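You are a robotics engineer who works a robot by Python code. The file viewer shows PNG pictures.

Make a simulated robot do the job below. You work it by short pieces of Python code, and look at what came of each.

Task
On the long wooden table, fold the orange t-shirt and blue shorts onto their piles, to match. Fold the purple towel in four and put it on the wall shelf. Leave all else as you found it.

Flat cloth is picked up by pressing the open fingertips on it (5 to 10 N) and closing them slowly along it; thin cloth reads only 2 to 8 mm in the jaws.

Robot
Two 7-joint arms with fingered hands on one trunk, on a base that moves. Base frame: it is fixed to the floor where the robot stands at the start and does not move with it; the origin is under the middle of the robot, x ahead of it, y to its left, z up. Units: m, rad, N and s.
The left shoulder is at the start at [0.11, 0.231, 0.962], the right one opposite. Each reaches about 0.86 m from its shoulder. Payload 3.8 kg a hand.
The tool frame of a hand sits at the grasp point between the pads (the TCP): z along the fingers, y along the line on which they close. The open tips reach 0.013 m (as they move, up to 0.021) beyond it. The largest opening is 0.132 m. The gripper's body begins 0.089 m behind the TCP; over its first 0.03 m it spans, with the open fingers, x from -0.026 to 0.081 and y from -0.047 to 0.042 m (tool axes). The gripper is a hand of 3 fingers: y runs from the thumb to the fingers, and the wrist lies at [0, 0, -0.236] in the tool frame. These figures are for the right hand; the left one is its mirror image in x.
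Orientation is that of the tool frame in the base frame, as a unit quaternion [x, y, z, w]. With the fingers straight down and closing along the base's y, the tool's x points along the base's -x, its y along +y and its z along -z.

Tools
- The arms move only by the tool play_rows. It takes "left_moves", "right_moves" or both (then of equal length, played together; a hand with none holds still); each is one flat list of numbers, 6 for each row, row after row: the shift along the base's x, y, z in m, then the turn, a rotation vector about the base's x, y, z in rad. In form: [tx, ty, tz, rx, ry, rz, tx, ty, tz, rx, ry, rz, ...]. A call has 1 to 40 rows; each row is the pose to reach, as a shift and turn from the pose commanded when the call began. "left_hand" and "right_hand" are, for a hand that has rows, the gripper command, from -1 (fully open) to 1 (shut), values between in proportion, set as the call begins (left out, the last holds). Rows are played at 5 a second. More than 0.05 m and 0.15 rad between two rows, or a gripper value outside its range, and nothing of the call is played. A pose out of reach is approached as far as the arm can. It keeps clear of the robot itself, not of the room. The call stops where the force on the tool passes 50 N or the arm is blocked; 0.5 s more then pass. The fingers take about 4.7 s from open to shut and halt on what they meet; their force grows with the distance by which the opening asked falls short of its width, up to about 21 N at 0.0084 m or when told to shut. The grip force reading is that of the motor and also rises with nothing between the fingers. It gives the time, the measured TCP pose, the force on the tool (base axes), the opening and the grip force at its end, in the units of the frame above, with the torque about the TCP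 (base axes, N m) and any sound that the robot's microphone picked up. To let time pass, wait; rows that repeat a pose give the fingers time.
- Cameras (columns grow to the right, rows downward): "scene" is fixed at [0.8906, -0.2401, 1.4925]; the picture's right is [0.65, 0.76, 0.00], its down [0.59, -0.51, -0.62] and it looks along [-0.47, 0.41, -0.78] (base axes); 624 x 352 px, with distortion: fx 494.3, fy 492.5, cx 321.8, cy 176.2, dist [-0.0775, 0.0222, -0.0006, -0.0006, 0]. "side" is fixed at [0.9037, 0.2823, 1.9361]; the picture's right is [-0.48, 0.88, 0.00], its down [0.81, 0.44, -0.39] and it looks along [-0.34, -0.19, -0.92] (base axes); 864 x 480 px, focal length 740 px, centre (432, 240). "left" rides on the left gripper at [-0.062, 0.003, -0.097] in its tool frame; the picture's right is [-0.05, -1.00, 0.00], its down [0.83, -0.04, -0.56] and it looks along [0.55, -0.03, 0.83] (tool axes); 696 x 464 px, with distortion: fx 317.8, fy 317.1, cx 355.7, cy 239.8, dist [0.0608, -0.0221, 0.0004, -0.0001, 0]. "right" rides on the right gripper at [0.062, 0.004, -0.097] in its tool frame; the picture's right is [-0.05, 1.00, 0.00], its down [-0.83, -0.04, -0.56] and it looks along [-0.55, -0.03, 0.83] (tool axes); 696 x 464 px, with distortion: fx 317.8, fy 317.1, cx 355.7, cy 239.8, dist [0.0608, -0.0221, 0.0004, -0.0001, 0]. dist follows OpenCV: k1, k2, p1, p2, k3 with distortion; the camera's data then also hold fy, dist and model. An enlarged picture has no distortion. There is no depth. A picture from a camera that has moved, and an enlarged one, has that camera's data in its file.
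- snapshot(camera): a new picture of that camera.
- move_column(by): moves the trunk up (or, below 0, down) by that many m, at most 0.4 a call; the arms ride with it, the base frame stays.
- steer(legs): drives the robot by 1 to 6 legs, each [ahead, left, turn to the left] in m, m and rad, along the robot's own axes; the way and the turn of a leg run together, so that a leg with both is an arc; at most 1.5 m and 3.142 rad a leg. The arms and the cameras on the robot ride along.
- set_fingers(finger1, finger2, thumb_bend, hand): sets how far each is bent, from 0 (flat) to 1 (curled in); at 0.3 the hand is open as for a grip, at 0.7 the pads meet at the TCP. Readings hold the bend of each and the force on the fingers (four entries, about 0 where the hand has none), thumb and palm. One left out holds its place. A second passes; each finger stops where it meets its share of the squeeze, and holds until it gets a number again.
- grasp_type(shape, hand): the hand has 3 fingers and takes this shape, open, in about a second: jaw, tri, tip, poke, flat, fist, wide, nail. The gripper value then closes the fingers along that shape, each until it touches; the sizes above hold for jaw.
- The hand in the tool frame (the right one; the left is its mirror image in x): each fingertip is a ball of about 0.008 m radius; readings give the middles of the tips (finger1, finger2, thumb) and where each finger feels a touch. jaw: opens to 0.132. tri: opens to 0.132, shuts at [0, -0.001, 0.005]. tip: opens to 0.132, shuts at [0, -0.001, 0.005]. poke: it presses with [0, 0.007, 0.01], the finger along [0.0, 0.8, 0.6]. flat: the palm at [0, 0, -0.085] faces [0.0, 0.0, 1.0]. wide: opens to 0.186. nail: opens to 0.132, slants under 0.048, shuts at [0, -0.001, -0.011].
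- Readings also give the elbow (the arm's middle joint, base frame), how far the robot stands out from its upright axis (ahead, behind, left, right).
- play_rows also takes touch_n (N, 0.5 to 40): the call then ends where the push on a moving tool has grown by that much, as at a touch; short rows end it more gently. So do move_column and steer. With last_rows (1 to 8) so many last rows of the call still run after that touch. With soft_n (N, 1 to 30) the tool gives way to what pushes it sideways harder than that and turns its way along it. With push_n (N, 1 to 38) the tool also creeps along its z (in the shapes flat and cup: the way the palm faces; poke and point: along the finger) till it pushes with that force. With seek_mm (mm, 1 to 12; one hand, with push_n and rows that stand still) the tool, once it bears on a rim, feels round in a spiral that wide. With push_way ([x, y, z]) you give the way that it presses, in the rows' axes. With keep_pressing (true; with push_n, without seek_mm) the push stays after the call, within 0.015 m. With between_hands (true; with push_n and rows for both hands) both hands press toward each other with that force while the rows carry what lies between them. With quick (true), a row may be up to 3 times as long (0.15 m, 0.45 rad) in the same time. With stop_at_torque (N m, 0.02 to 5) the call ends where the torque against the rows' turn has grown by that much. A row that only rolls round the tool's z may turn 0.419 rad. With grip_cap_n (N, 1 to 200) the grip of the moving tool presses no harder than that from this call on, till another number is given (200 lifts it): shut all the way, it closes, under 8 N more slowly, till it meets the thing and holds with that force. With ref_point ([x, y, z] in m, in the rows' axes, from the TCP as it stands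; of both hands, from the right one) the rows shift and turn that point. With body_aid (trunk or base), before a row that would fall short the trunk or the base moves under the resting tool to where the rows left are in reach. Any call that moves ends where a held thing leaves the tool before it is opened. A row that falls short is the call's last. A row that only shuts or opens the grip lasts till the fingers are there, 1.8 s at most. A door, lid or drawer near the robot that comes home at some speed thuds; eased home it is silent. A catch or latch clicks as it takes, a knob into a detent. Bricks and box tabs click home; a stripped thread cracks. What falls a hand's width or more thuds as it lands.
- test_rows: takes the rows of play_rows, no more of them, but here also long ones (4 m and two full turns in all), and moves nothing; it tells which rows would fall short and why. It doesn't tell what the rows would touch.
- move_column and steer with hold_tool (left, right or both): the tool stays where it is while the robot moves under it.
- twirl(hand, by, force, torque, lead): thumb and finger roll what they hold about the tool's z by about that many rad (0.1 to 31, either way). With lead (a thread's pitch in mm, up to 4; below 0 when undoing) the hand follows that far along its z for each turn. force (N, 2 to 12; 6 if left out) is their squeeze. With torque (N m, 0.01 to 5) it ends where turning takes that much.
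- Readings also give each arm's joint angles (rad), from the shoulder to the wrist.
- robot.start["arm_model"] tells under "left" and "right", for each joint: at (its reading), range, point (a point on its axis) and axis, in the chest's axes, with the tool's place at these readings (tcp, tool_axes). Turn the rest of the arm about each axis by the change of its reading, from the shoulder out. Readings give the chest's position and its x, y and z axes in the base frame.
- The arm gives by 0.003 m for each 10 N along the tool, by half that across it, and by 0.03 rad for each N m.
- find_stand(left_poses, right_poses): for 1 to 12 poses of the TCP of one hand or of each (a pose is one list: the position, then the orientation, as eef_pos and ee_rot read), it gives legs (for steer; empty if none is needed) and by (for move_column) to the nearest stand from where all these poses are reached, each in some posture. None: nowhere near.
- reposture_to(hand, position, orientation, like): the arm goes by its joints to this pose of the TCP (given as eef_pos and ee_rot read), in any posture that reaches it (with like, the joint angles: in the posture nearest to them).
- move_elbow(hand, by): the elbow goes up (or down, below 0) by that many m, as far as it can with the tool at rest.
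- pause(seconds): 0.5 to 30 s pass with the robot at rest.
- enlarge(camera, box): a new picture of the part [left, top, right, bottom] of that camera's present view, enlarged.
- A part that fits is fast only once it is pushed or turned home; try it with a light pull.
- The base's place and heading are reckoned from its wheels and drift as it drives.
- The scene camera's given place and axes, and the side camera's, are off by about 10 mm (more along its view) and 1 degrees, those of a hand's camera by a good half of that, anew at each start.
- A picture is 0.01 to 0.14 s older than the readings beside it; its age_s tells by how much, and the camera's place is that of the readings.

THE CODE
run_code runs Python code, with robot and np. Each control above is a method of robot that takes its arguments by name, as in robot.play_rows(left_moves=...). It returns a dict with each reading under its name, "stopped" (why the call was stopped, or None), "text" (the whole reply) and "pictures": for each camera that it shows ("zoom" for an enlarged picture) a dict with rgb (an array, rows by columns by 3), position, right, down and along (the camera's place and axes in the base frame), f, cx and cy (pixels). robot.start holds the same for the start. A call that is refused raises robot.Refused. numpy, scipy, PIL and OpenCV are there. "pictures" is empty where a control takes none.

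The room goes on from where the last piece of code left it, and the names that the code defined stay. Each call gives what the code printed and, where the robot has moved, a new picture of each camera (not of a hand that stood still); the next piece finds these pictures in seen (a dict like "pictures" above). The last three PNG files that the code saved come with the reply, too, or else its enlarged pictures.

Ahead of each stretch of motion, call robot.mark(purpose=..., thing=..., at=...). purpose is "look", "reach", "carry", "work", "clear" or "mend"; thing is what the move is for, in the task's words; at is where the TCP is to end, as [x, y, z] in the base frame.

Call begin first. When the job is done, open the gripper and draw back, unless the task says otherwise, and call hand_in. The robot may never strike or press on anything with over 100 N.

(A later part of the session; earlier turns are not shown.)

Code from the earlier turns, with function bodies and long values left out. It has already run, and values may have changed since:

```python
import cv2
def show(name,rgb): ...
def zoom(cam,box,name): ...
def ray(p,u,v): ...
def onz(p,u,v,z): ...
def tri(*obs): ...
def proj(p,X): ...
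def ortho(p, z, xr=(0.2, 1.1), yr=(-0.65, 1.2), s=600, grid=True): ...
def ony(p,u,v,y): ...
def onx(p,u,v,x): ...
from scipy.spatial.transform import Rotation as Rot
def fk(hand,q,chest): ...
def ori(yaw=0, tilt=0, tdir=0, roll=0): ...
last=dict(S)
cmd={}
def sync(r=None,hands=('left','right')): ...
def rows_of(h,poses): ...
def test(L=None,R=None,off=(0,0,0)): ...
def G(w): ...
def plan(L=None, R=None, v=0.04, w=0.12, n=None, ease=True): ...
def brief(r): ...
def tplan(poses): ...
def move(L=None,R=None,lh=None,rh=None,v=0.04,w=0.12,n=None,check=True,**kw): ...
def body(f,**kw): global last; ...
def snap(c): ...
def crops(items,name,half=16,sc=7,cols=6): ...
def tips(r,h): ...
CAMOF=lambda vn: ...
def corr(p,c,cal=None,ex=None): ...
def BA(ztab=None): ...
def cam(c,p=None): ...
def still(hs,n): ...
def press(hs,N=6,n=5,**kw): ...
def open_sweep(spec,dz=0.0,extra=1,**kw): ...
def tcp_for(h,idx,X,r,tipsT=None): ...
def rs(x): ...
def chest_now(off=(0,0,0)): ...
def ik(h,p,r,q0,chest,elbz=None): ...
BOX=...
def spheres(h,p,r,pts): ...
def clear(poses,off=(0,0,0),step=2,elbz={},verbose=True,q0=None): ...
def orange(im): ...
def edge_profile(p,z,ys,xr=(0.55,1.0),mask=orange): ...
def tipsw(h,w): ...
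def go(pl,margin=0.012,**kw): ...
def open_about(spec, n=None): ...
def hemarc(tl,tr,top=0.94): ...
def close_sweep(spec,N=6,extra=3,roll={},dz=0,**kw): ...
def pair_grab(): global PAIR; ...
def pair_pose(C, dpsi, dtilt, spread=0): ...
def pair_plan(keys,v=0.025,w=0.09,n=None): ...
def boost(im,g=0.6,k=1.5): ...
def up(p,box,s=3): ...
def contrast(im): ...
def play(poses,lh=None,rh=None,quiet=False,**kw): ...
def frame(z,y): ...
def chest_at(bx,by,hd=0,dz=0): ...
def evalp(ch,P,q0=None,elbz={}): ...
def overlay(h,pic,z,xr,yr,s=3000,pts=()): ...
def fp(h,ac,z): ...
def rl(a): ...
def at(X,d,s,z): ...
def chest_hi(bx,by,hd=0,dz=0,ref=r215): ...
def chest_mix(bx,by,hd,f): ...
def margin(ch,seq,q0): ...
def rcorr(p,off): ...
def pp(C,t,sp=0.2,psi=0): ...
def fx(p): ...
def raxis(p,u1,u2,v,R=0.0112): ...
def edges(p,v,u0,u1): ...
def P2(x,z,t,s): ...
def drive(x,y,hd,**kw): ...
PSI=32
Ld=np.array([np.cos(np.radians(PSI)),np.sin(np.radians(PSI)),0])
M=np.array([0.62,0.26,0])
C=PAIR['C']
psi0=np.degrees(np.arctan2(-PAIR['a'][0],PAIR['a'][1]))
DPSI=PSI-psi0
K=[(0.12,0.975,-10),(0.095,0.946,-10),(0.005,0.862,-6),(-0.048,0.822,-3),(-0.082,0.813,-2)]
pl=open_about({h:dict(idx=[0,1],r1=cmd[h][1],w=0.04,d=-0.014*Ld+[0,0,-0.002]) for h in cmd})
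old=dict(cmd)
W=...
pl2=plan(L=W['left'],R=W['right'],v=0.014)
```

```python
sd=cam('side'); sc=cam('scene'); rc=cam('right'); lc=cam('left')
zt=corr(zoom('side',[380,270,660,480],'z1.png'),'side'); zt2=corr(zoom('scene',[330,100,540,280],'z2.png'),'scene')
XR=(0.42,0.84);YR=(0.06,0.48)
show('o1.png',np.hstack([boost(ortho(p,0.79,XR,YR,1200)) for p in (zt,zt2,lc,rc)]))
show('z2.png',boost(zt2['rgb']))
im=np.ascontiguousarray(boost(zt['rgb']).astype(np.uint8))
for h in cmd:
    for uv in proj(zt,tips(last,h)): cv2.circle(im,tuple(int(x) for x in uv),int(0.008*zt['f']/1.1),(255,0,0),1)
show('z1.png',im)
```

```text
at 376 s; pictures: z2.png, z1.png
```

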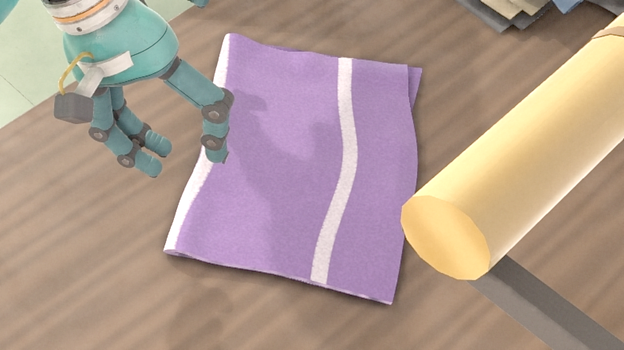

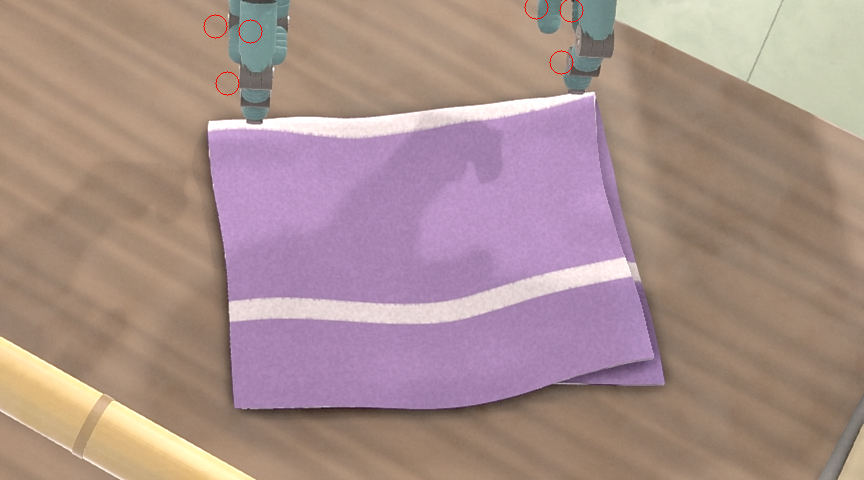

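```python
show('map.png',np.hstack([boost(ortho(p,0.79,XR,YR,1200)) for p in (zt,lc,rc)]))
cs=np.array([onz(zt,u,v,0.79) for u,v in [(208,121),(596,93),(664,385),(235,408)]]); print(cs.round(3))
print('left cam',[onz(lc,u,v,0.79).round(3) for u,v in [(247,74),(510,10),(320,366)]])
print('right cam',[onz(rc,u,v,0.79).round(3) for u,v in [(452,86),(213,113),(450,415),(295,349)]])
a=(cs[0]+cs[1])/2; b=(cs[2]+cs[3])/2; print(a,b,np.linalg.norm(b-a),np.degrees(np.arctan2(*(b-a)[[1,0]])),np.linalg.norm(cs[1]-cs[0]),np.linalg.norm(cs[2]-cs[3]))
for e in (cs[1]-cs[0],cs[2]-cs[3]): print(np.degrees(np.arctan2(e[1],e[0]))-90)
```

```text
[[0.607 0.103 0.79 ]
 [0.458 0.337 0.79 ]
 [0.623 0.458 0.79 ]
 [0.772 0.214 0.79 ]]
left cam [array([0.449, 0.331, 0.79 ]), array([0.616, 0.447, 0.79 ]), array([0.597, 0.094, 0.79 ])]
right cam [array([0.599, 0.08 , 0.79 ]), array([0.774, 0.189, 0.79 ]), array([0.452, 0.33 , 0.79 ]), array([0.624, 0.446, 0.79 ])]
[0.53230726 0.22023787 0.79      ] [0.69757418 0.33595104 0.79      ] 0.20174909371384317 34.99814553496993 0.2774898739885963 0.28619872808815855
32.562880399749105
31.274025912025678
at 376 s; pictures: map.png
```

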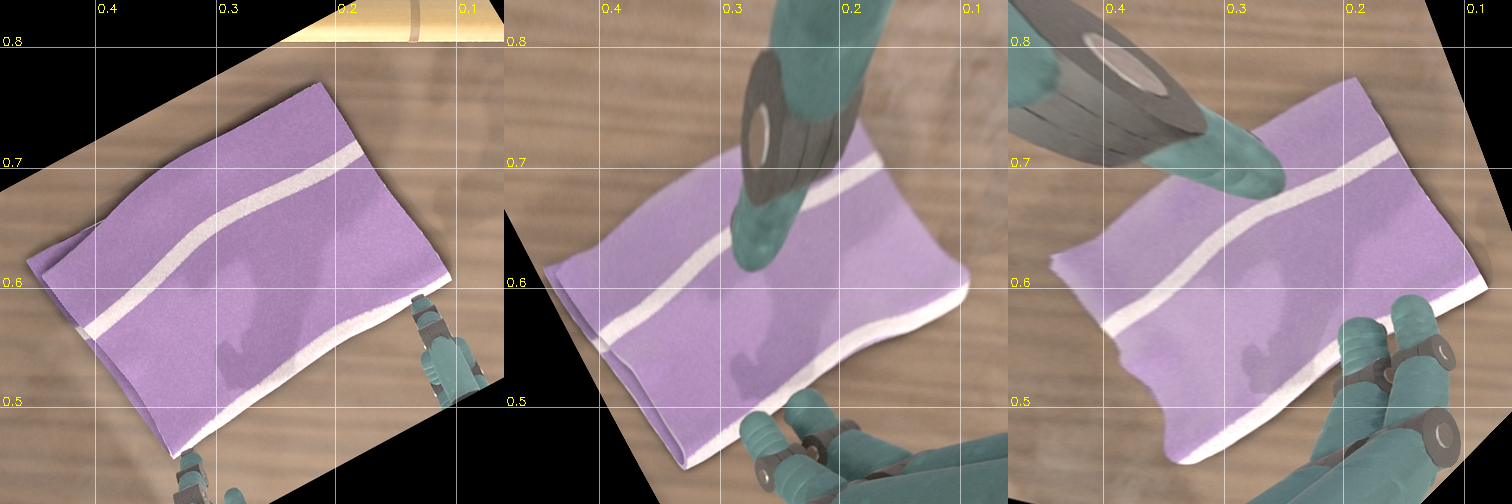

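```python
robot.mark(purpose='reach',thing='purple towel',at=[0.554,0.215,0.83])
r=drive(0.15,0.37,-8)
YW=34
pl=plan(L=[((0.676,0.33,0.875),ori(55,10,-30)),((0.676,0.314,0.832),ori(YW,0))],R=[((0.60,0.185,0.875),ori(55,10,-30)),((0.554,0.215,0.832),ori(YW,0))],v=0.02,w=0.1)
r=go(pl,lh=G(0.065),rh=G(0.065))
```

```text
t 379.9 stopped: None
  left pos [0.6728, 0.354, 0.8929] F [0.2, -0.3, -0.9] w 0.0403 ff 0.0 [0.0, 0.0, 0.0, 0.1, 0.0, 0.1] q [2.231, 0.988, -1.243, 2.119, -1.854, 1.655, 1.632] elb [0.583, 0.6643, 1.0761]
  right pos [0.6779, 0.1371, 0.893] F [0.0, 0.1, -0.4] w 0.0403 ff 0.0 [0.0, 0.1, 0.0, 0.0, 0.0, 0.0] q [2.026, 1.246, -1.07, 2.133, 1.264, -1.576, -1.817] elb [0.4331, -0.1191, 1.047]
  base [0.1464, 0.359, -0.135] chest [0.2007, 0.3552, 0.9969] [[0.8327, -0.1129, -0.542], [0.1343, 0.9909, -0.0001], [0.5371, -0.0727, 0.8404]] travel [-0.295, 0.187] out [0.6, 0.29, 0.41, 0.5]
{}
t 382.9 stopped: None
  left pos [0.6761, 0.3139, 0.8318] F [0.4, 0.2, -0.7] w 0.0644 ff 0.1 [0.0, 0.0, 0.0, 0.1, 0.1, 0.1] q [2.147, 0.77, -1.251, 1.564, -1.471, 1.656, 0.438] elb [0.5999, 0.6019, 1.0392]
  right pos [0.5541, 0.2153, 0.832] F [0.1, -0.1, -0.5] w 0.0641 ff 0.0 [0.1, 0.1, 0.1, 0.0, 0.1, 0.0] q [2.039, 1.04, -1.134, 2.112, 1.723, -1.676, -0.754] elb [0.4781, -0.071, 1.0331]
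at 383 s; pictures: scene, right, left, side
```

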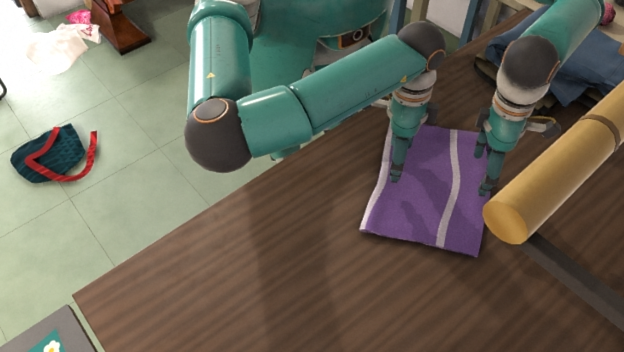

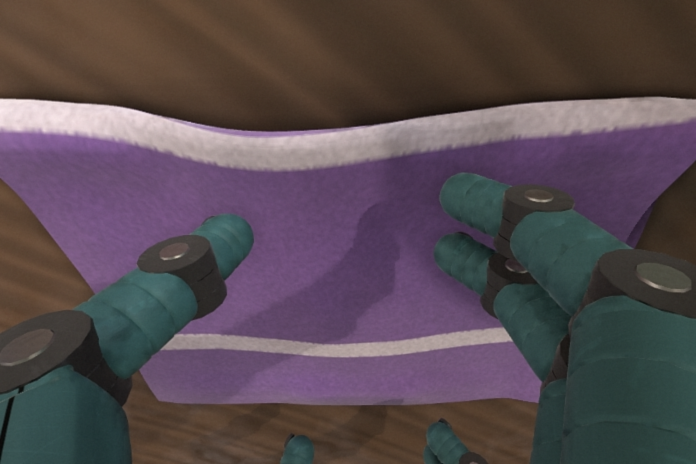

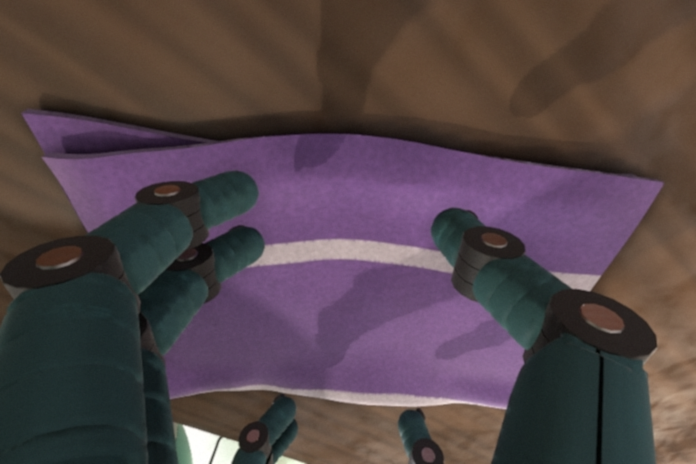

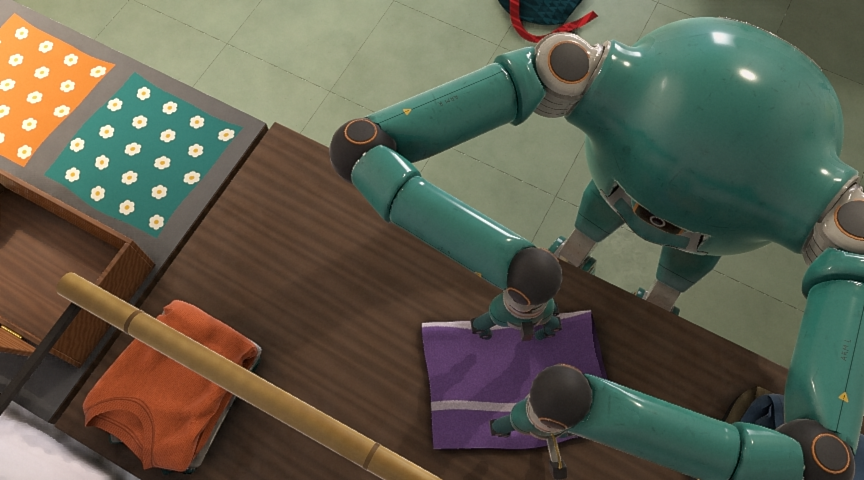

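```python
sd=cam('side'); sc=cam('scene'); rc=cam('right'); lc=cam('left')
XR=(0.42,0.82);YR=(0.05,0.48)
show('map.png',np.hstack([overlay('left',lc,0.789,XR,YR,1800),overlay('right',rc,0.792,XR,YR,1800)]))
print(tips(last,'left').round(3),tips(last,'right').round(3))
```

```text
[[0.663 0.354 0.827]
 [0.644 0.34  0.826]
 [0.699 0.28  0.827]] [[0.522 0.242 0.827]
 [0.542 0.256 0.827]
 [0.577 0.182 0.828]]
at 383 s; pictures: map.png
```

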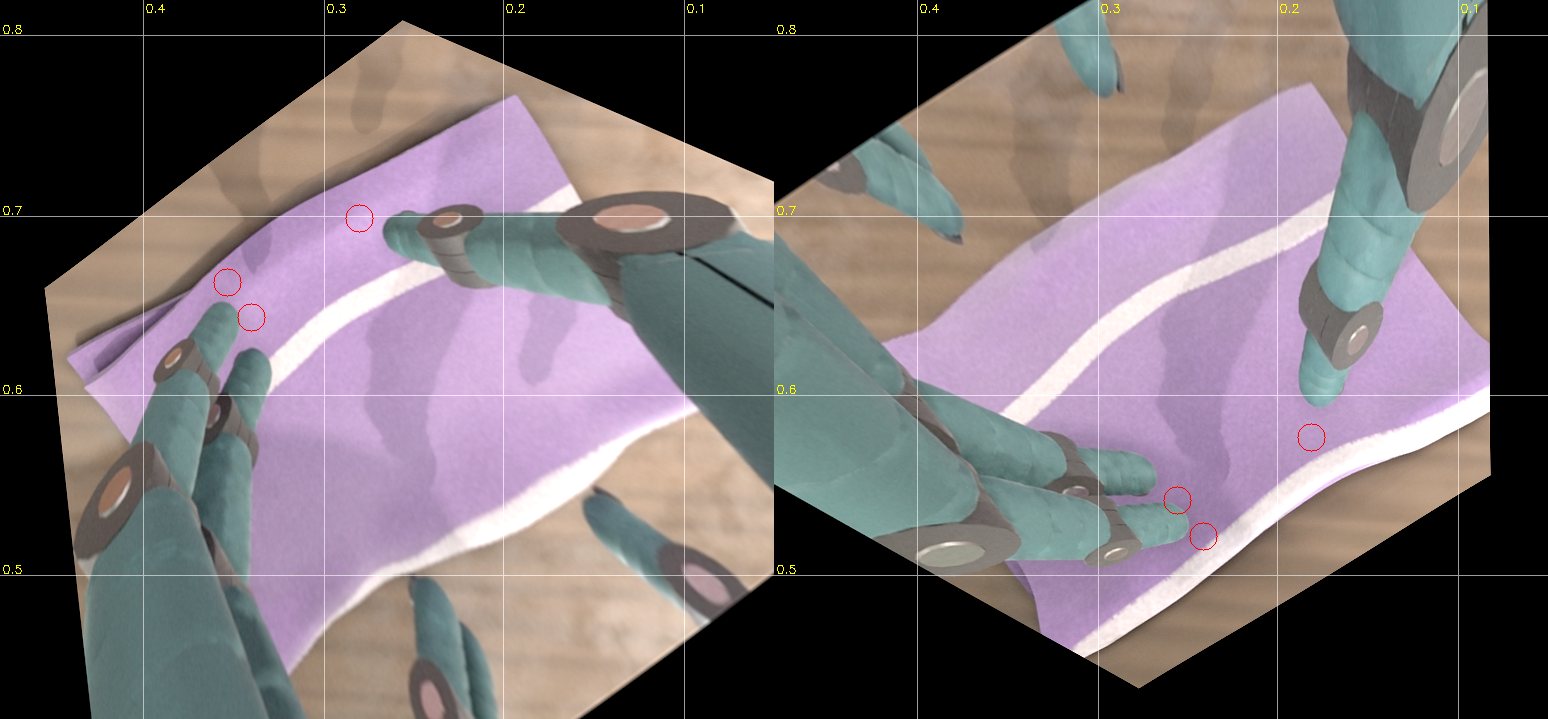

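```python
Wd=np.array([-np.sin(np.radians(YW)),np.cos(np.radians(YW)),0]); Ld=np.array([Wd[1],-Wd[0],0])
pL=cmd['left'][0]-0.006*Wd-0.004*Ld; pR=cmd['right'][0]-0.004*Wd; pL[2]=0.805; pR[2]=0.809
robot.mark(purpose='reach',thing='purple towel',at=list(pR.round(3)))
r=go(plan(L=[(pL,ori(YW,0,roll=-1.0))],R=[(pR,ori(YW,0,roll=-1.0))],v=0.014),quiet=True)
r=press(['left','right'],6.5,5)
print(tips(last,'left').round(4),tips(last,'right').round(4))
robot.mark(purpose='work',thing='purple towel',at=list(pR.round(3)))
r=close_sweep({'left':(0.065,0),'right':(0.065,0)},N=6.5,extra=2,grip_cap_n=16)
print(tips(last,'left').round(4),tips(last,'right').round(4))
```

```text
{('arms',): (np.float64(0.059), 2, 'hand', 'hand')}
t 385.4 stopped: None
  left pos [0.6762, 0.3069, 0.7987] F [0.9, 0.5, 6.9] w 0.0644 ff 0.0 [0.0, 0.0, 0.1, 0.0, 0.1, 0.1] q [2.107, 0.728, -1.285, 1.539, -1.515, 1.623, 0.438] elb [0.602, 0.592, 1.0219]
  right pos [0.5559, 0.2121, 0.802] F [0.5, -1.0, 6.7] w 0.0644 ff 0.1 [0.0, 0.0, 0.1, 0.0, 0.1, 0.0] q [1.972, 1.044, -1.157, 2.114, 1.663, -1.632, -0.777] elb [0.475, -0.0769, 1.0154]
[[0.6632 0.3468 0.7942]
 [0.6438 0.3344 0.7948]
 [0.6989 0.2733 0.7933]] [[0.5237 0.2384 0.7976]
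 [0.5435 0.2524 0.7976]
 [0.5789 0.1772 0.7977]]
t 391.9 stopped: None
  left pos [0.675, 0.307, 0.7984] F [-0.4, 0.3, 6.8] w 0.0094 ff 15.7 [0.0, 0.0, 0.0, 0.0, 0.0, 0.0] q [2.105, 0.73, -1.283, 1.543, -1.515, 1.621, 0.44] elb [0.6021, 0.5931, 1.022]
  right pos [0.5555, 0.213, 0.8018] F [-0.1, 0.4, 6.7] w 0.0112 ff 16.0 [0.1, 0.0, 0.1, 0.0, 0.1, 0.1] q [1.97, 1.042, -1.155, 2.115, 1.662, -1.63, -0.778] elb [0.475, -0.0761, 1.014]
[[0.6821 0.3189 0.7938]
 [0.6605 0.3073 0.7935]
 [0.6835 0.2939 0.7954]] [[0.5403 0.2126 0.7979]
 [0.562  0.226  0.7974]
 [0.5645 0.1991 0.7983]]
at 392 s; pictures: scene, right, left, side
```

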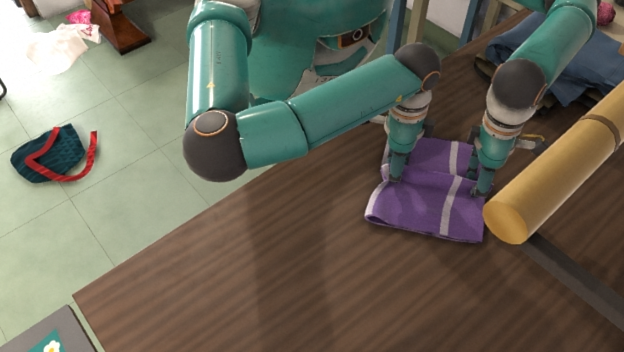

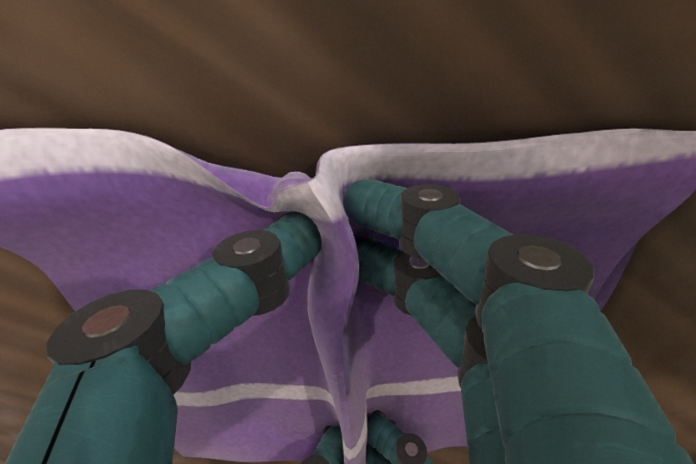

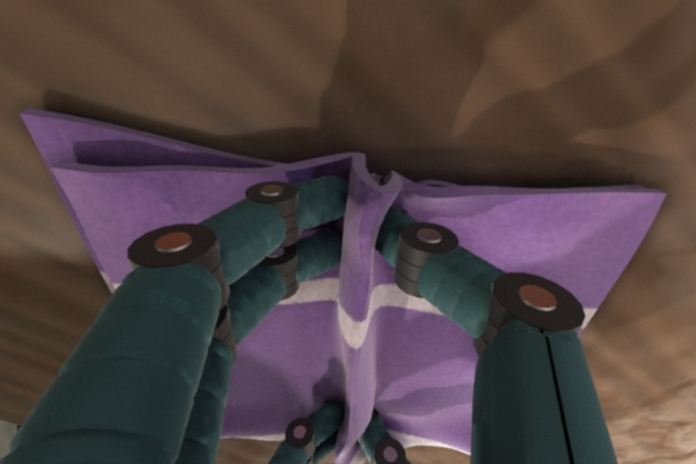

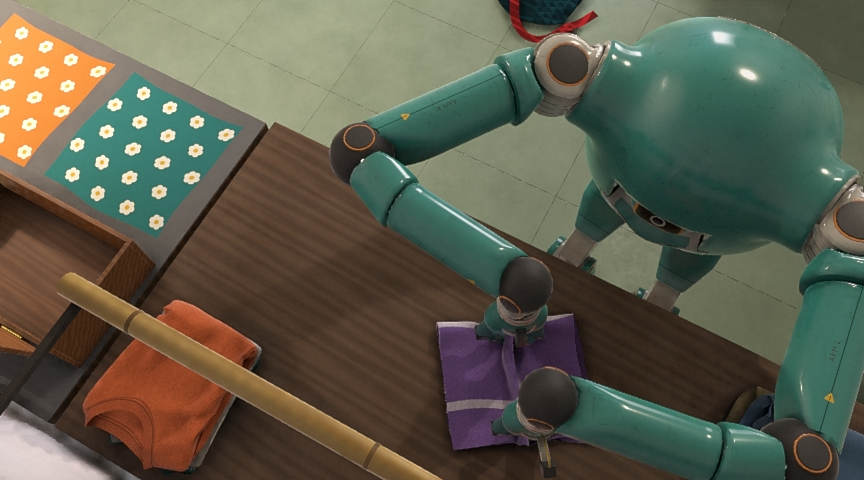

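```python
lc=cam('left')
z1=zoom('left',[280,120,480,260],'z1.png'); show('z1.png',boost(z1['rgb']))
z2=zoom('scene',[420,140,520,250],'z2.png'); show('z2.png',boost(z2['rgb']))
z3=zoom('side',[430,380,600,480],'z3.png'); show('z3.png',boost(z3['rgb']))
print([(onz(lc,u,v,0.789)@Wd).round(3) for u,v in [(21,111),(55,167),(666,192)]])
```

```text
[np.float64(-0.015), np.float64(-0.017), np.float64(-0.24)]
at 392 s; pictures: z1.png, z2.png, z3.png
```

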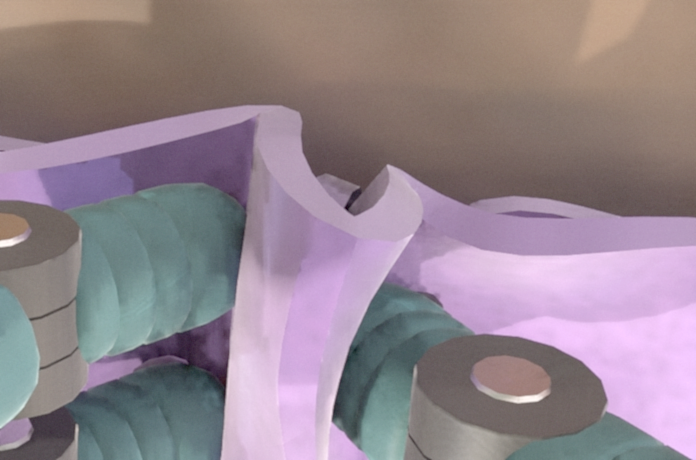

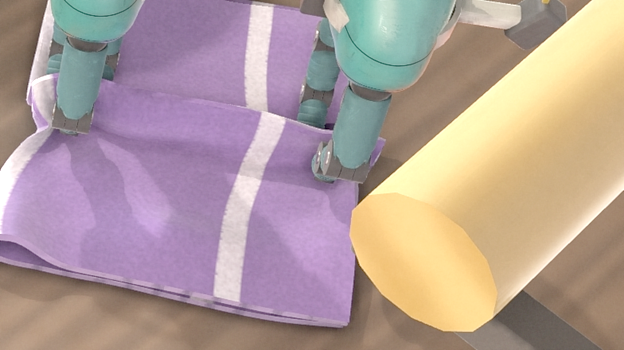

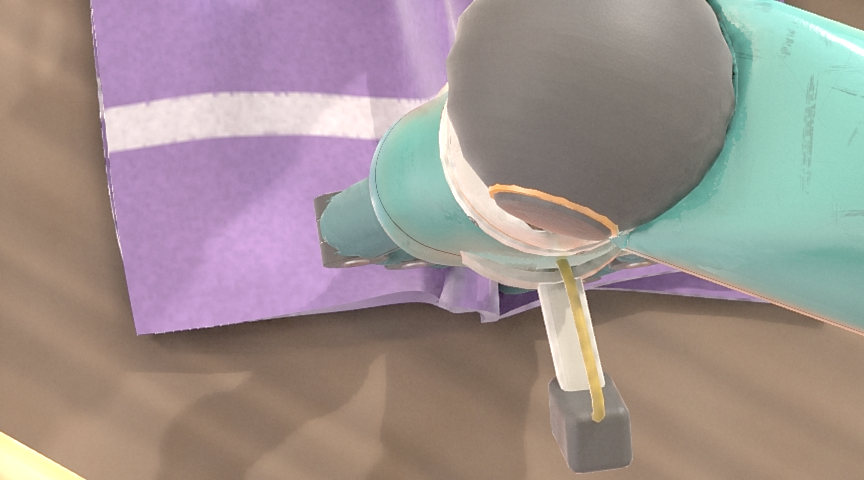

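```python
BOX['shelf']=([0.744,0.36,1.103],[1.02,0.79,1.127])
pair_grab(); C=PAIR['C']; psi0=np.degrees(np.arctan2(-PAIR['a'][0],PAIR['a'][1])); print(C,psi0,np.linalg.norm(cmd['left'][0]-cmd['right'][0]))
robot.mark(purpose='carry',thing='purple towel',at=[0.62,0.22,1.11])
pl=pair_plan([(C,0,0),(C+[0,0,0.06],1,0),(C+[-0.004,0.002,0.125],12,5),((0.605,0.285,1.03),38,25),((0.62,0.295,1.11),48,42)],v=0.02,w=0.08)
print(len(pl['left']))
r=go(pl,margin=0.025)
```

```text
[0.61525 0.26    0.8001 ] -51.81102473864745 0.15207830219988652
23
{('left', 'shelf'): (np.float64(0.044), 5, 'fore'), ('arms',): (np.float64(0.058), 22, 'hand', 'hand')}
t 396.8 stopped: None
  left pos [0.627, 0.3706, 1.1052] F [0.2, -0.6, -0.8] w 0.009 ff 15.9 [0.0, 0.1, 0.0, 0.0, 0.0, 0.0] q [2.667, 1.021, -1.107, 1.986, -1.557, 1.901, 1.506] elb [0.533, 0.659, 1.1921]
  right pos [0.6145, 0.2179, 1.1086] F [0.2, 0.7, -0.6] w 0.0076 ff 16.0 [0.1, 0.1, 0.0, 0.1, 0.1, 0.0] q [2.667, 1.119, -1.122, 2.005, 1.609, -1.777, -1.663] elb [0.4229, -0.0529, 1.1889]
at 397 s; pictures: scene, right, left, side
```

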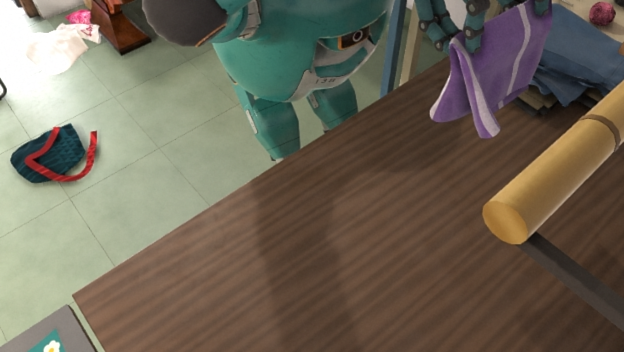

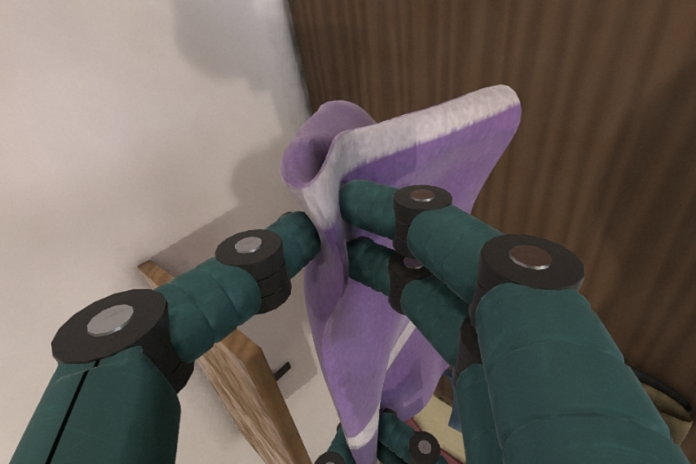

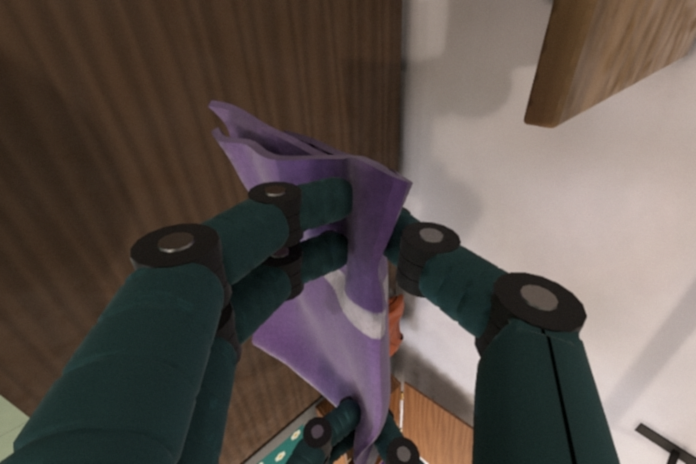

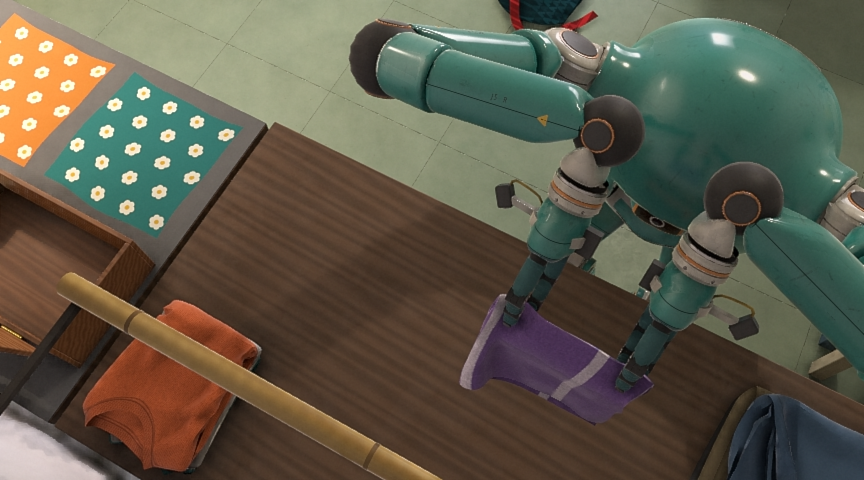

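```python
sd=cam('side'); sc=cam('scene'); rc=cam('right'); lc=cam('left')
DR=np.array([0.004,0.022,0]); pR=cmd['right'][0]; pL=cmd['left'][0]
for nm,a,b in [('near R',(508,92),(436,120)),('far R',(335,103),(488,135))]:
    X,e=tri((rc,*a),(fx(sc),*b)); print(nm,(X-pR).round(3),e)
X,e=tri((fx(sd),467,385),(fx(sc),488,135)); print('far R',(X-pR).round(3),e)
X,e=tri((lc,212,103),(rcorr(rc,[0,0.01,0]),420,415)); print('near L',(X-pL).round(3),e)
X,e=tri((lc,256,343),(rcorr(rc,[0,0.01,0]),508,92)); print('near R',(X-pR).round(3),e)
robot.mark(purpose='carry',thing='purple towel',at=[0.64,0.48,1.26])
r=body(robot.move_column,by=0.15)
r=drive(0.16,0.56,0)
```

```text
near R [ 0.    -0.018 -0.132] [0.0058, 0.0058]
far R [ 0.089 -0.026 -0.088] [0.0052, 0.0052]
far R [ 0.09  -0.014 -0.094] [0.0021, 0.0021]
near L [-0.008  0.043 -0.047] [0.0112, 0.0112]
near R [-0.008 -0.013 -0.127] [0.0023, 0.0023]
t 399.9 stopped: None
  left pos [0.6288, 0.3705, 1.253] F [-0.1, -0.4, -0.5] w 0.0086 ff 16.0 [0.1, 0.0, 0.0, 0.1, 0.1, 0.0] q [2.197, 0.909, -0.955, 1.888, -1.712, 1.923, 1.388] elb [0.5109, 0.655, 1.3191]
  right pos [0.6155, 0.2182, 1.2566] F [0.3, -0.1, -0.2] w 0.0076 ff 16.1 [0.0, 0.1, 0.0, 0.0, 0.0, 0.2] q [2.112, 0.948, -0.848, 1.902, 1.41, -1.885, -1.777] elb [0.4198, -0.034, 1.3002]
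  base [0.1465, 0.3591, -0.135] chest [0.1579, 0.3613, 1.1501] [[0.9516, -0.1291, -0.2788], [0.1344, 0.9909, 0.0], [0.2762, -0.0375, 0.9604]] travel [-0.445, 0.037] out [0.51, 0.28, 0.4, 0.42]
t 402.6 stopped: None
  left pos [0.6332, 0.6302, 1.255] F [0.3, -0.5, -1.2] w 0.0086 ff 16.4 [0.0, 0.0, 0.0, 0.1, 0.0, 0.1] q [2.203, 0.909, -0.953, 1.888, -1.712, 1.923, 1.388] elb [0.4779, 0.8961, 1.3201]
  right pos [0.6416, 0.4777, 1.2588] F [0.1, 0.3, -0.3] w 0.0076 ff 16.6 [0.0, 0.0, 0.1, 0.1, 0.0, 0.0] q [2.115, 0.948, -0.846, 1.902, 1.41, -1.888, -1.777] elb [0.483, 0.2019, 1.3001]
  base [0.1597, 0.56, 0.007] chest [0.1689, 0.5564, 1.1502] [[0.9604, 0.0031, -0.2787], [-0.003, 1.0, 0.0007], [0.2787, 0.0002, 0.9604]] travel [-0.445, 0.036] out [0.51, 0.28, 0.4, 0.42]
at 403 s; pictures: scene, right, left, side
```

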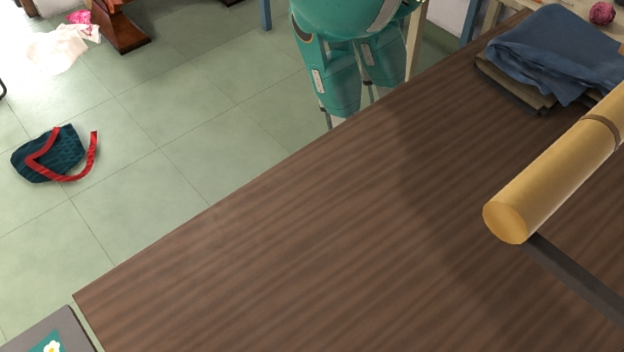

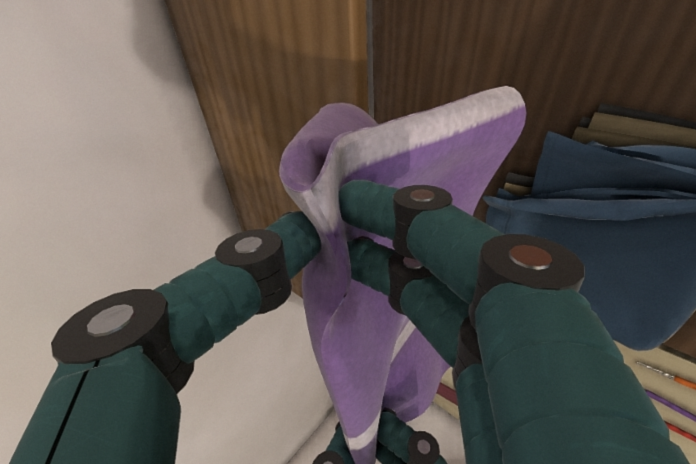

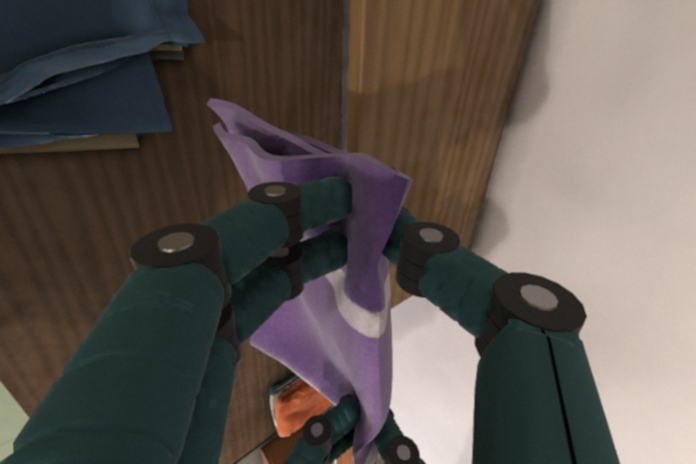

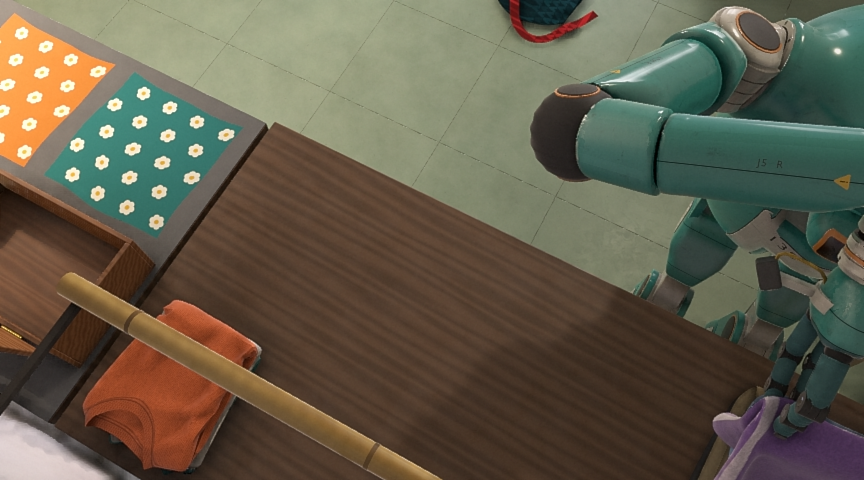

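```python
rc=cam('right'); lc=cam('left')
XR=(0.68,1.08);YR=(0.3,0.85)
show('map.png',np.hstack([boost(ortho(p,1.125,XR,YR,1400)) for p in (lc,rc)]))
pair_grab(); C=PAIR['C']; psi0=np.degrees(np.arctan2(-PAIR['a'][0],PAIR['a'][1])); print(C,psi0,[np.degrees(np.arccos(-cmd[h][1].apply([0,0,1])[2])) for h in cmd])
print(last['left_fingertips'],last['right_fingertips'])
```

```text
[0.6374  0.55395 1.2569 ] 3.15277829018734 [np.float64(41.114626314126824), np.float64(41.24332760832039)]
[[-0.0122, 0.0048, 0.0032], [0.0122, 0.0054, 0.0026], [0.0006, -0.0169, 0.004]] [[0.0124, 0.0066, 0.0041], [-0.0108, 0.0048, 0.0049], [0.0001, -0.0158, 0.0038]]
at 403 s; pictures: map.png
```

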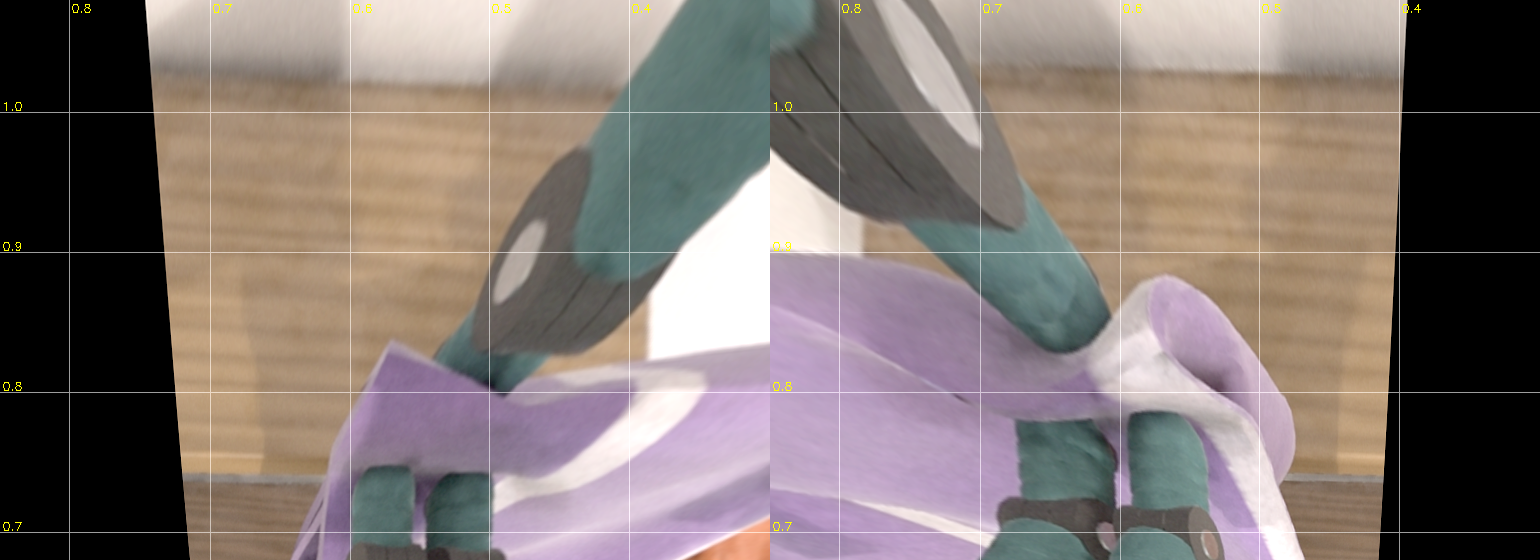

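```python
BOX['shelf']=([0.74,0.38,1.103],[1.02,0.79,1.127])
robot.mark(purpose='carry',thing='purple towel',at=[0.915,0.508,1.272])
pl=pair_plan([(C,0,0),((0.71,0.572,1.283),0,6),((0.85,0.585,1.283),0,12),((0.912,0.585,1.272),0,13)],v=0.022)
r=go(pl)
```

```text
{('arms',): (np.float64(0.058), 0, 'hand', 'hand')}
t 407.7 stopped: None
  left pos [0.908, 0.6625, 1.2703] F [0.3, 0.0, -0.9] w 0.0086 ff 15.9 [0.0, 0.0, 0.0, 0.0, 0.0, 0.1] q [2.201, 0.7, -1.258, 0.97, -2.021, 1.283, 0.784] elb [0.5059, 0.8311, 1.299]
  right pos [0.9152, 0.5096, 1.2742] F [0.3, -0.4, -0.3] w 0.0076 ff 16.0 [0.1, 0.0, 0.1, 0.0, 0.0, 0.0] q [2.175, 0.578, -1.115, 0.841, 1.073, -1.253, -2.363] elb [0.5151, 0.3221, 1.2869]
at 408 s; pictures: scene, right, left, side
```

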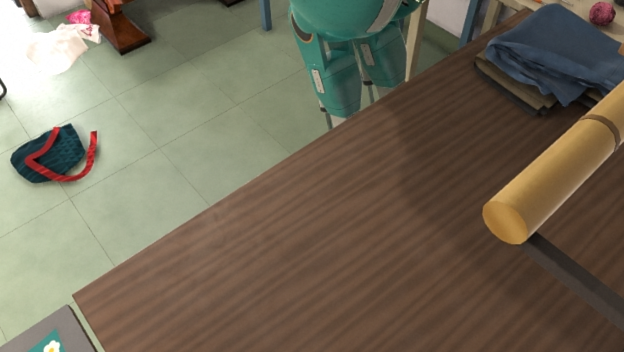

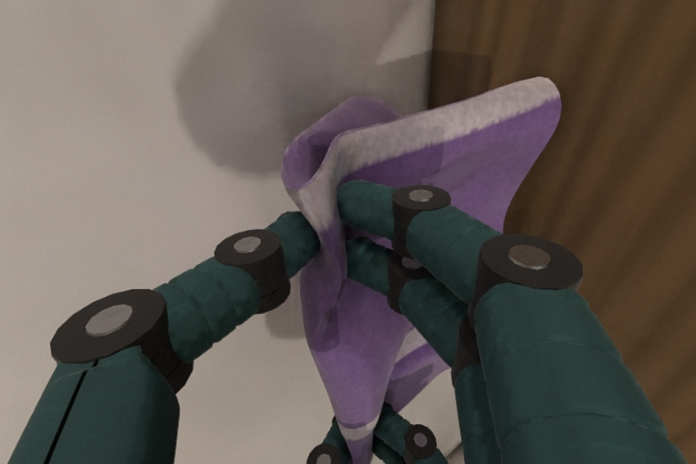

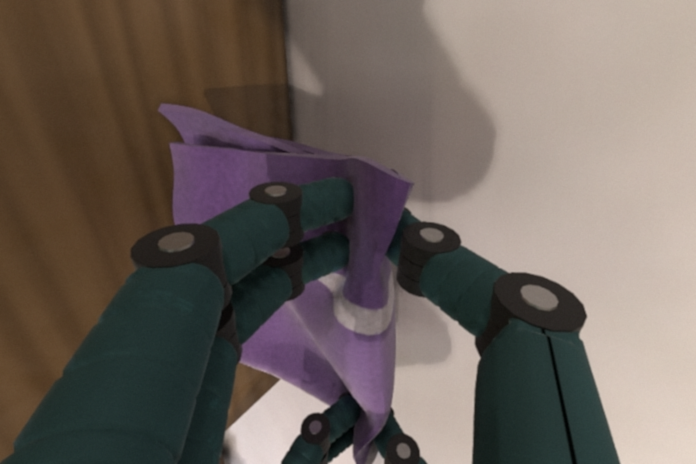

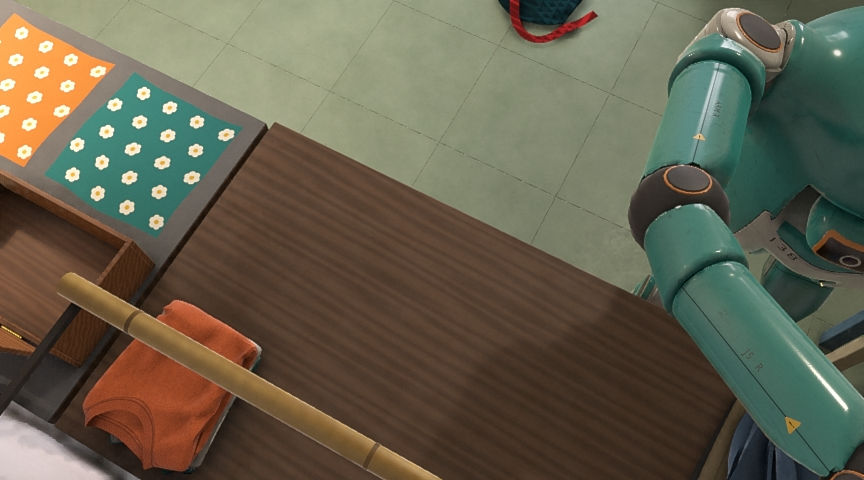

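```python
robot.mark(purpose='carry',thing='purple towel',at=[0.80,0.508,1.157])
K=[(0.912,1.272,13),(0.912,1.256,13),(0.868,1.228,13),(0.825,1.186,13),(0.797,1.157,12)]
pl=pair_plan([((x,0.585,z),0,t) for x,z,t in K],v=0.012)
r=go(pl)
```

```text
{('left', 'shelf'): (np.float64(0.019), 17, 'hand'), ('right', 'shelf'): (np.float64(0.023), 17, 'hand'), ('arms',): (np.float64(0.058), 0, 'hand', 'hand')}
t 412.7 stopped: None
  left pos [0.7933, 0.6625, 1.1551] F [0.3, 0.0, -0.9] w 0.0086 ff 15.6 [0.1, 0.0, 0.0, 0.0, 0.0, 0.0] q [2.019, 0.963, -1.285, 1.78, -2.161, 1.442, 1.304] elb [0.4921, 0.924, 1.2641]
  right pos [0.8009, 0.5099, 1.1588] F [-0.2, -0.5, -0.1] w 0.0076 ff 15.9 [0.1, 0.0, 0.0, 0.0, 0.1, 0.0] q [1.951, 0.843, -1.15, 1.695, 0.941, -1.433, -1.838] elb [0.5128, 0.2221, 1.241]
at 413 s; pictures: scene, right, left, side
```

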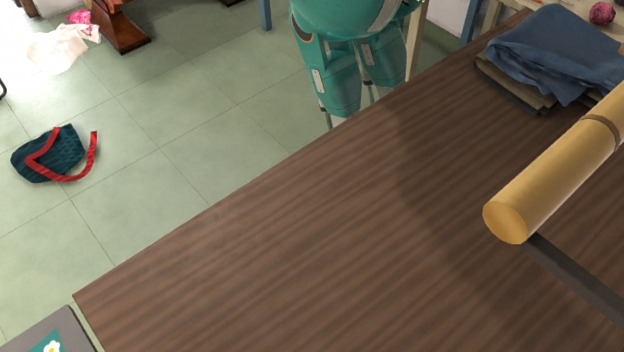

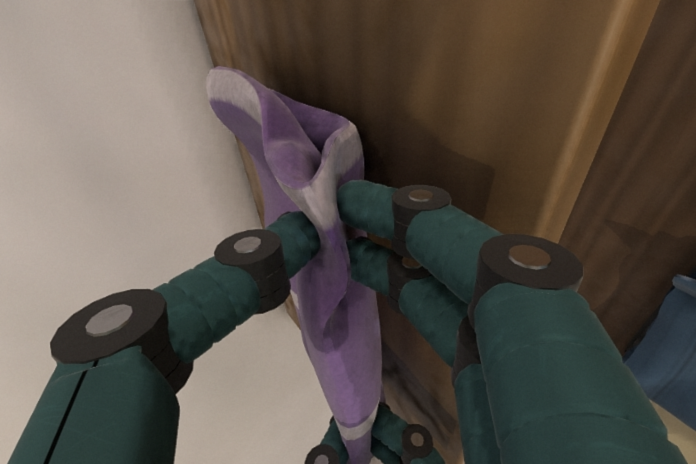

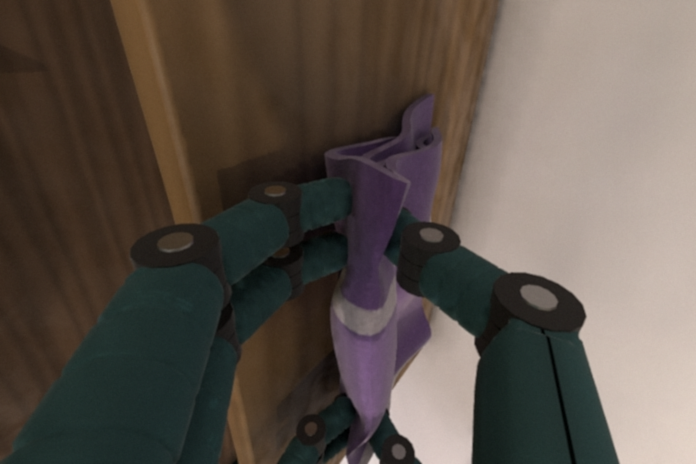

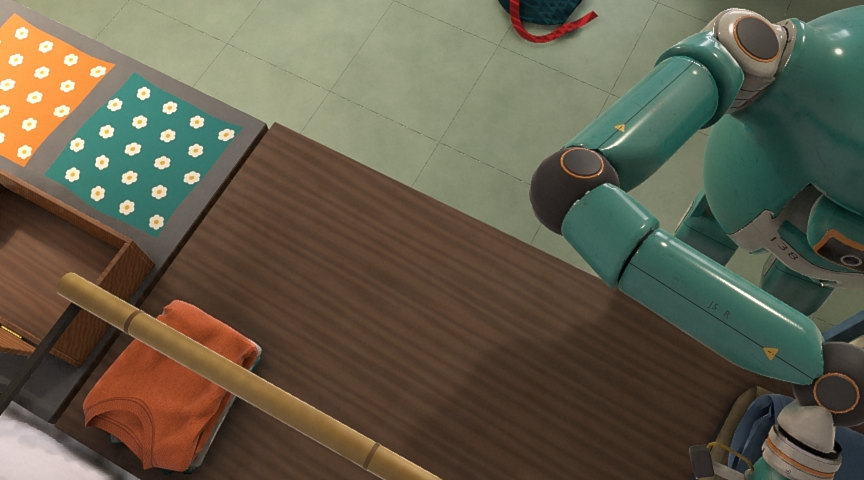

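```python
rc=cam('right'); lc=cam('left')
z1=zoom('right',[180,40,420,220],'z1.png'); show('z1.png',boost(z1['rgb']))
z2=zoom('left',[290,70,490,220],'z2.png'); show('z2.png',boost(z2['rgb']))
print([onz(lc,u,v,1.125).round(3) for u,v in [(430,95),(441,133),(327,152)]],[onz(rc,u,v,z).round(3) for u,v,z in [(215,68,1.14),(262,88,1.13),(358,128,1.13)]])
print(tips(last,'left').round(3),tips(last,'right').round(3))
```

```text
[array([0.917, 0.699, 1.125]), array([0.945, 0.671, 1.125]), array([0.816, 0.684, 1.125])] [array([0.97 , 0.472, 1.14 ]), array([0.923, 0.48 , 1.13 ]), array([0.83 , 0.484, 1.13 ])]
[[0.793 0.675 1.15 ]
 [0.794 0.65  1.148]
 [0.807 0.662 1.166]] [[0.801 0.499 1.152]
 [0.802 0.521 1.153]
 [0.813 0.51  1.169]]
at 413 s; pictures: z1.png, z2.png
```

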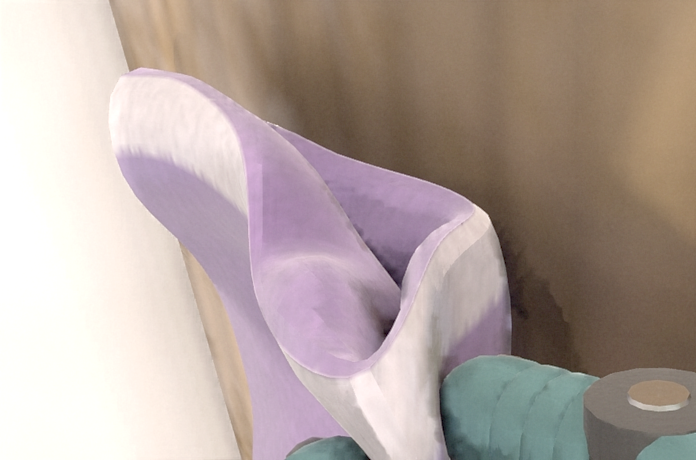

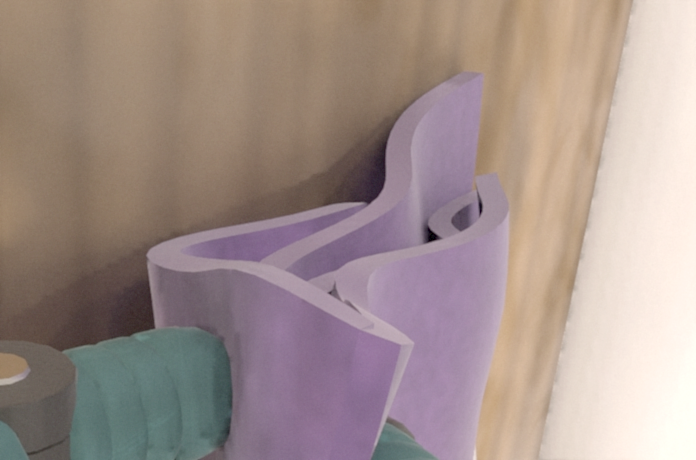

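```python
robot.mark(purpose='clear',thing='purple towel',at=[0.75,0.50,1.28])
X=np.array([1.0,0,0])
pl=open_about({h:dict(idx=[0,1],r1=cmd[h][1],w=0.04,d=-0.016*X+[0,0,-0.001]) for h in cmd})
old=dict(cmd)
for h in cmd: cmd[h]=pl[h][-1]
sg={'left':1,'right':-1}
W={h:[(cmd[h][0]-0.03*X+[0,0,0.003],ori(90,50)),(cmd[h][0]-0.04*X+[0,0.004*sg[h],0.05],ori(90,45)),(cmd[h][0]-0.04*X+[0,0.012*sg[h],0.12],ori(90,40))] for h in cmd}
pl2=plan(L=W['left'],R=W['right'],v=0.016); cmd.update(old)
r=go({h:pl[h]+pl2[h] for h in pl},lh=G(0.04),rh=G(0.04))
```

```text
{('left', 'shelf'): (np.float64(0.021), 0, 'hand'), ('right', 'shelf'): (np.float64(0.025), 0, 'hand'), ('arms',): (np.float64(0.058), 0, 'hand', 'hand')}
t 417.4 stopped: None
  left pos [0.7464, 0.674, 1.2867] F [0.4, 0.1, -0.4] w 0.0407 ff 0.0 [0.1, 0.1, 0.0, 0.1, 0.0, 0.0] q [2.253, 0.965, -1.131, 1.482, -1.724, 1.663, 0.997] elb [0.467, 0.908, 1.3298]
  right pos [0.7545, 0.4972, 1.2907] F [-0.1, -0.1, 0.0] w 0.041 ff 0.0 [0.0, 0.0, 0.1, 0.1, 0.0, 0.1] q [2.231, 0.78, -1.025, 1.351, 1.299, -1.742, -2.133] elb [0.4921, 0.2618, 1.3209]
at 417 s; pictures: scene, right, left, side
```

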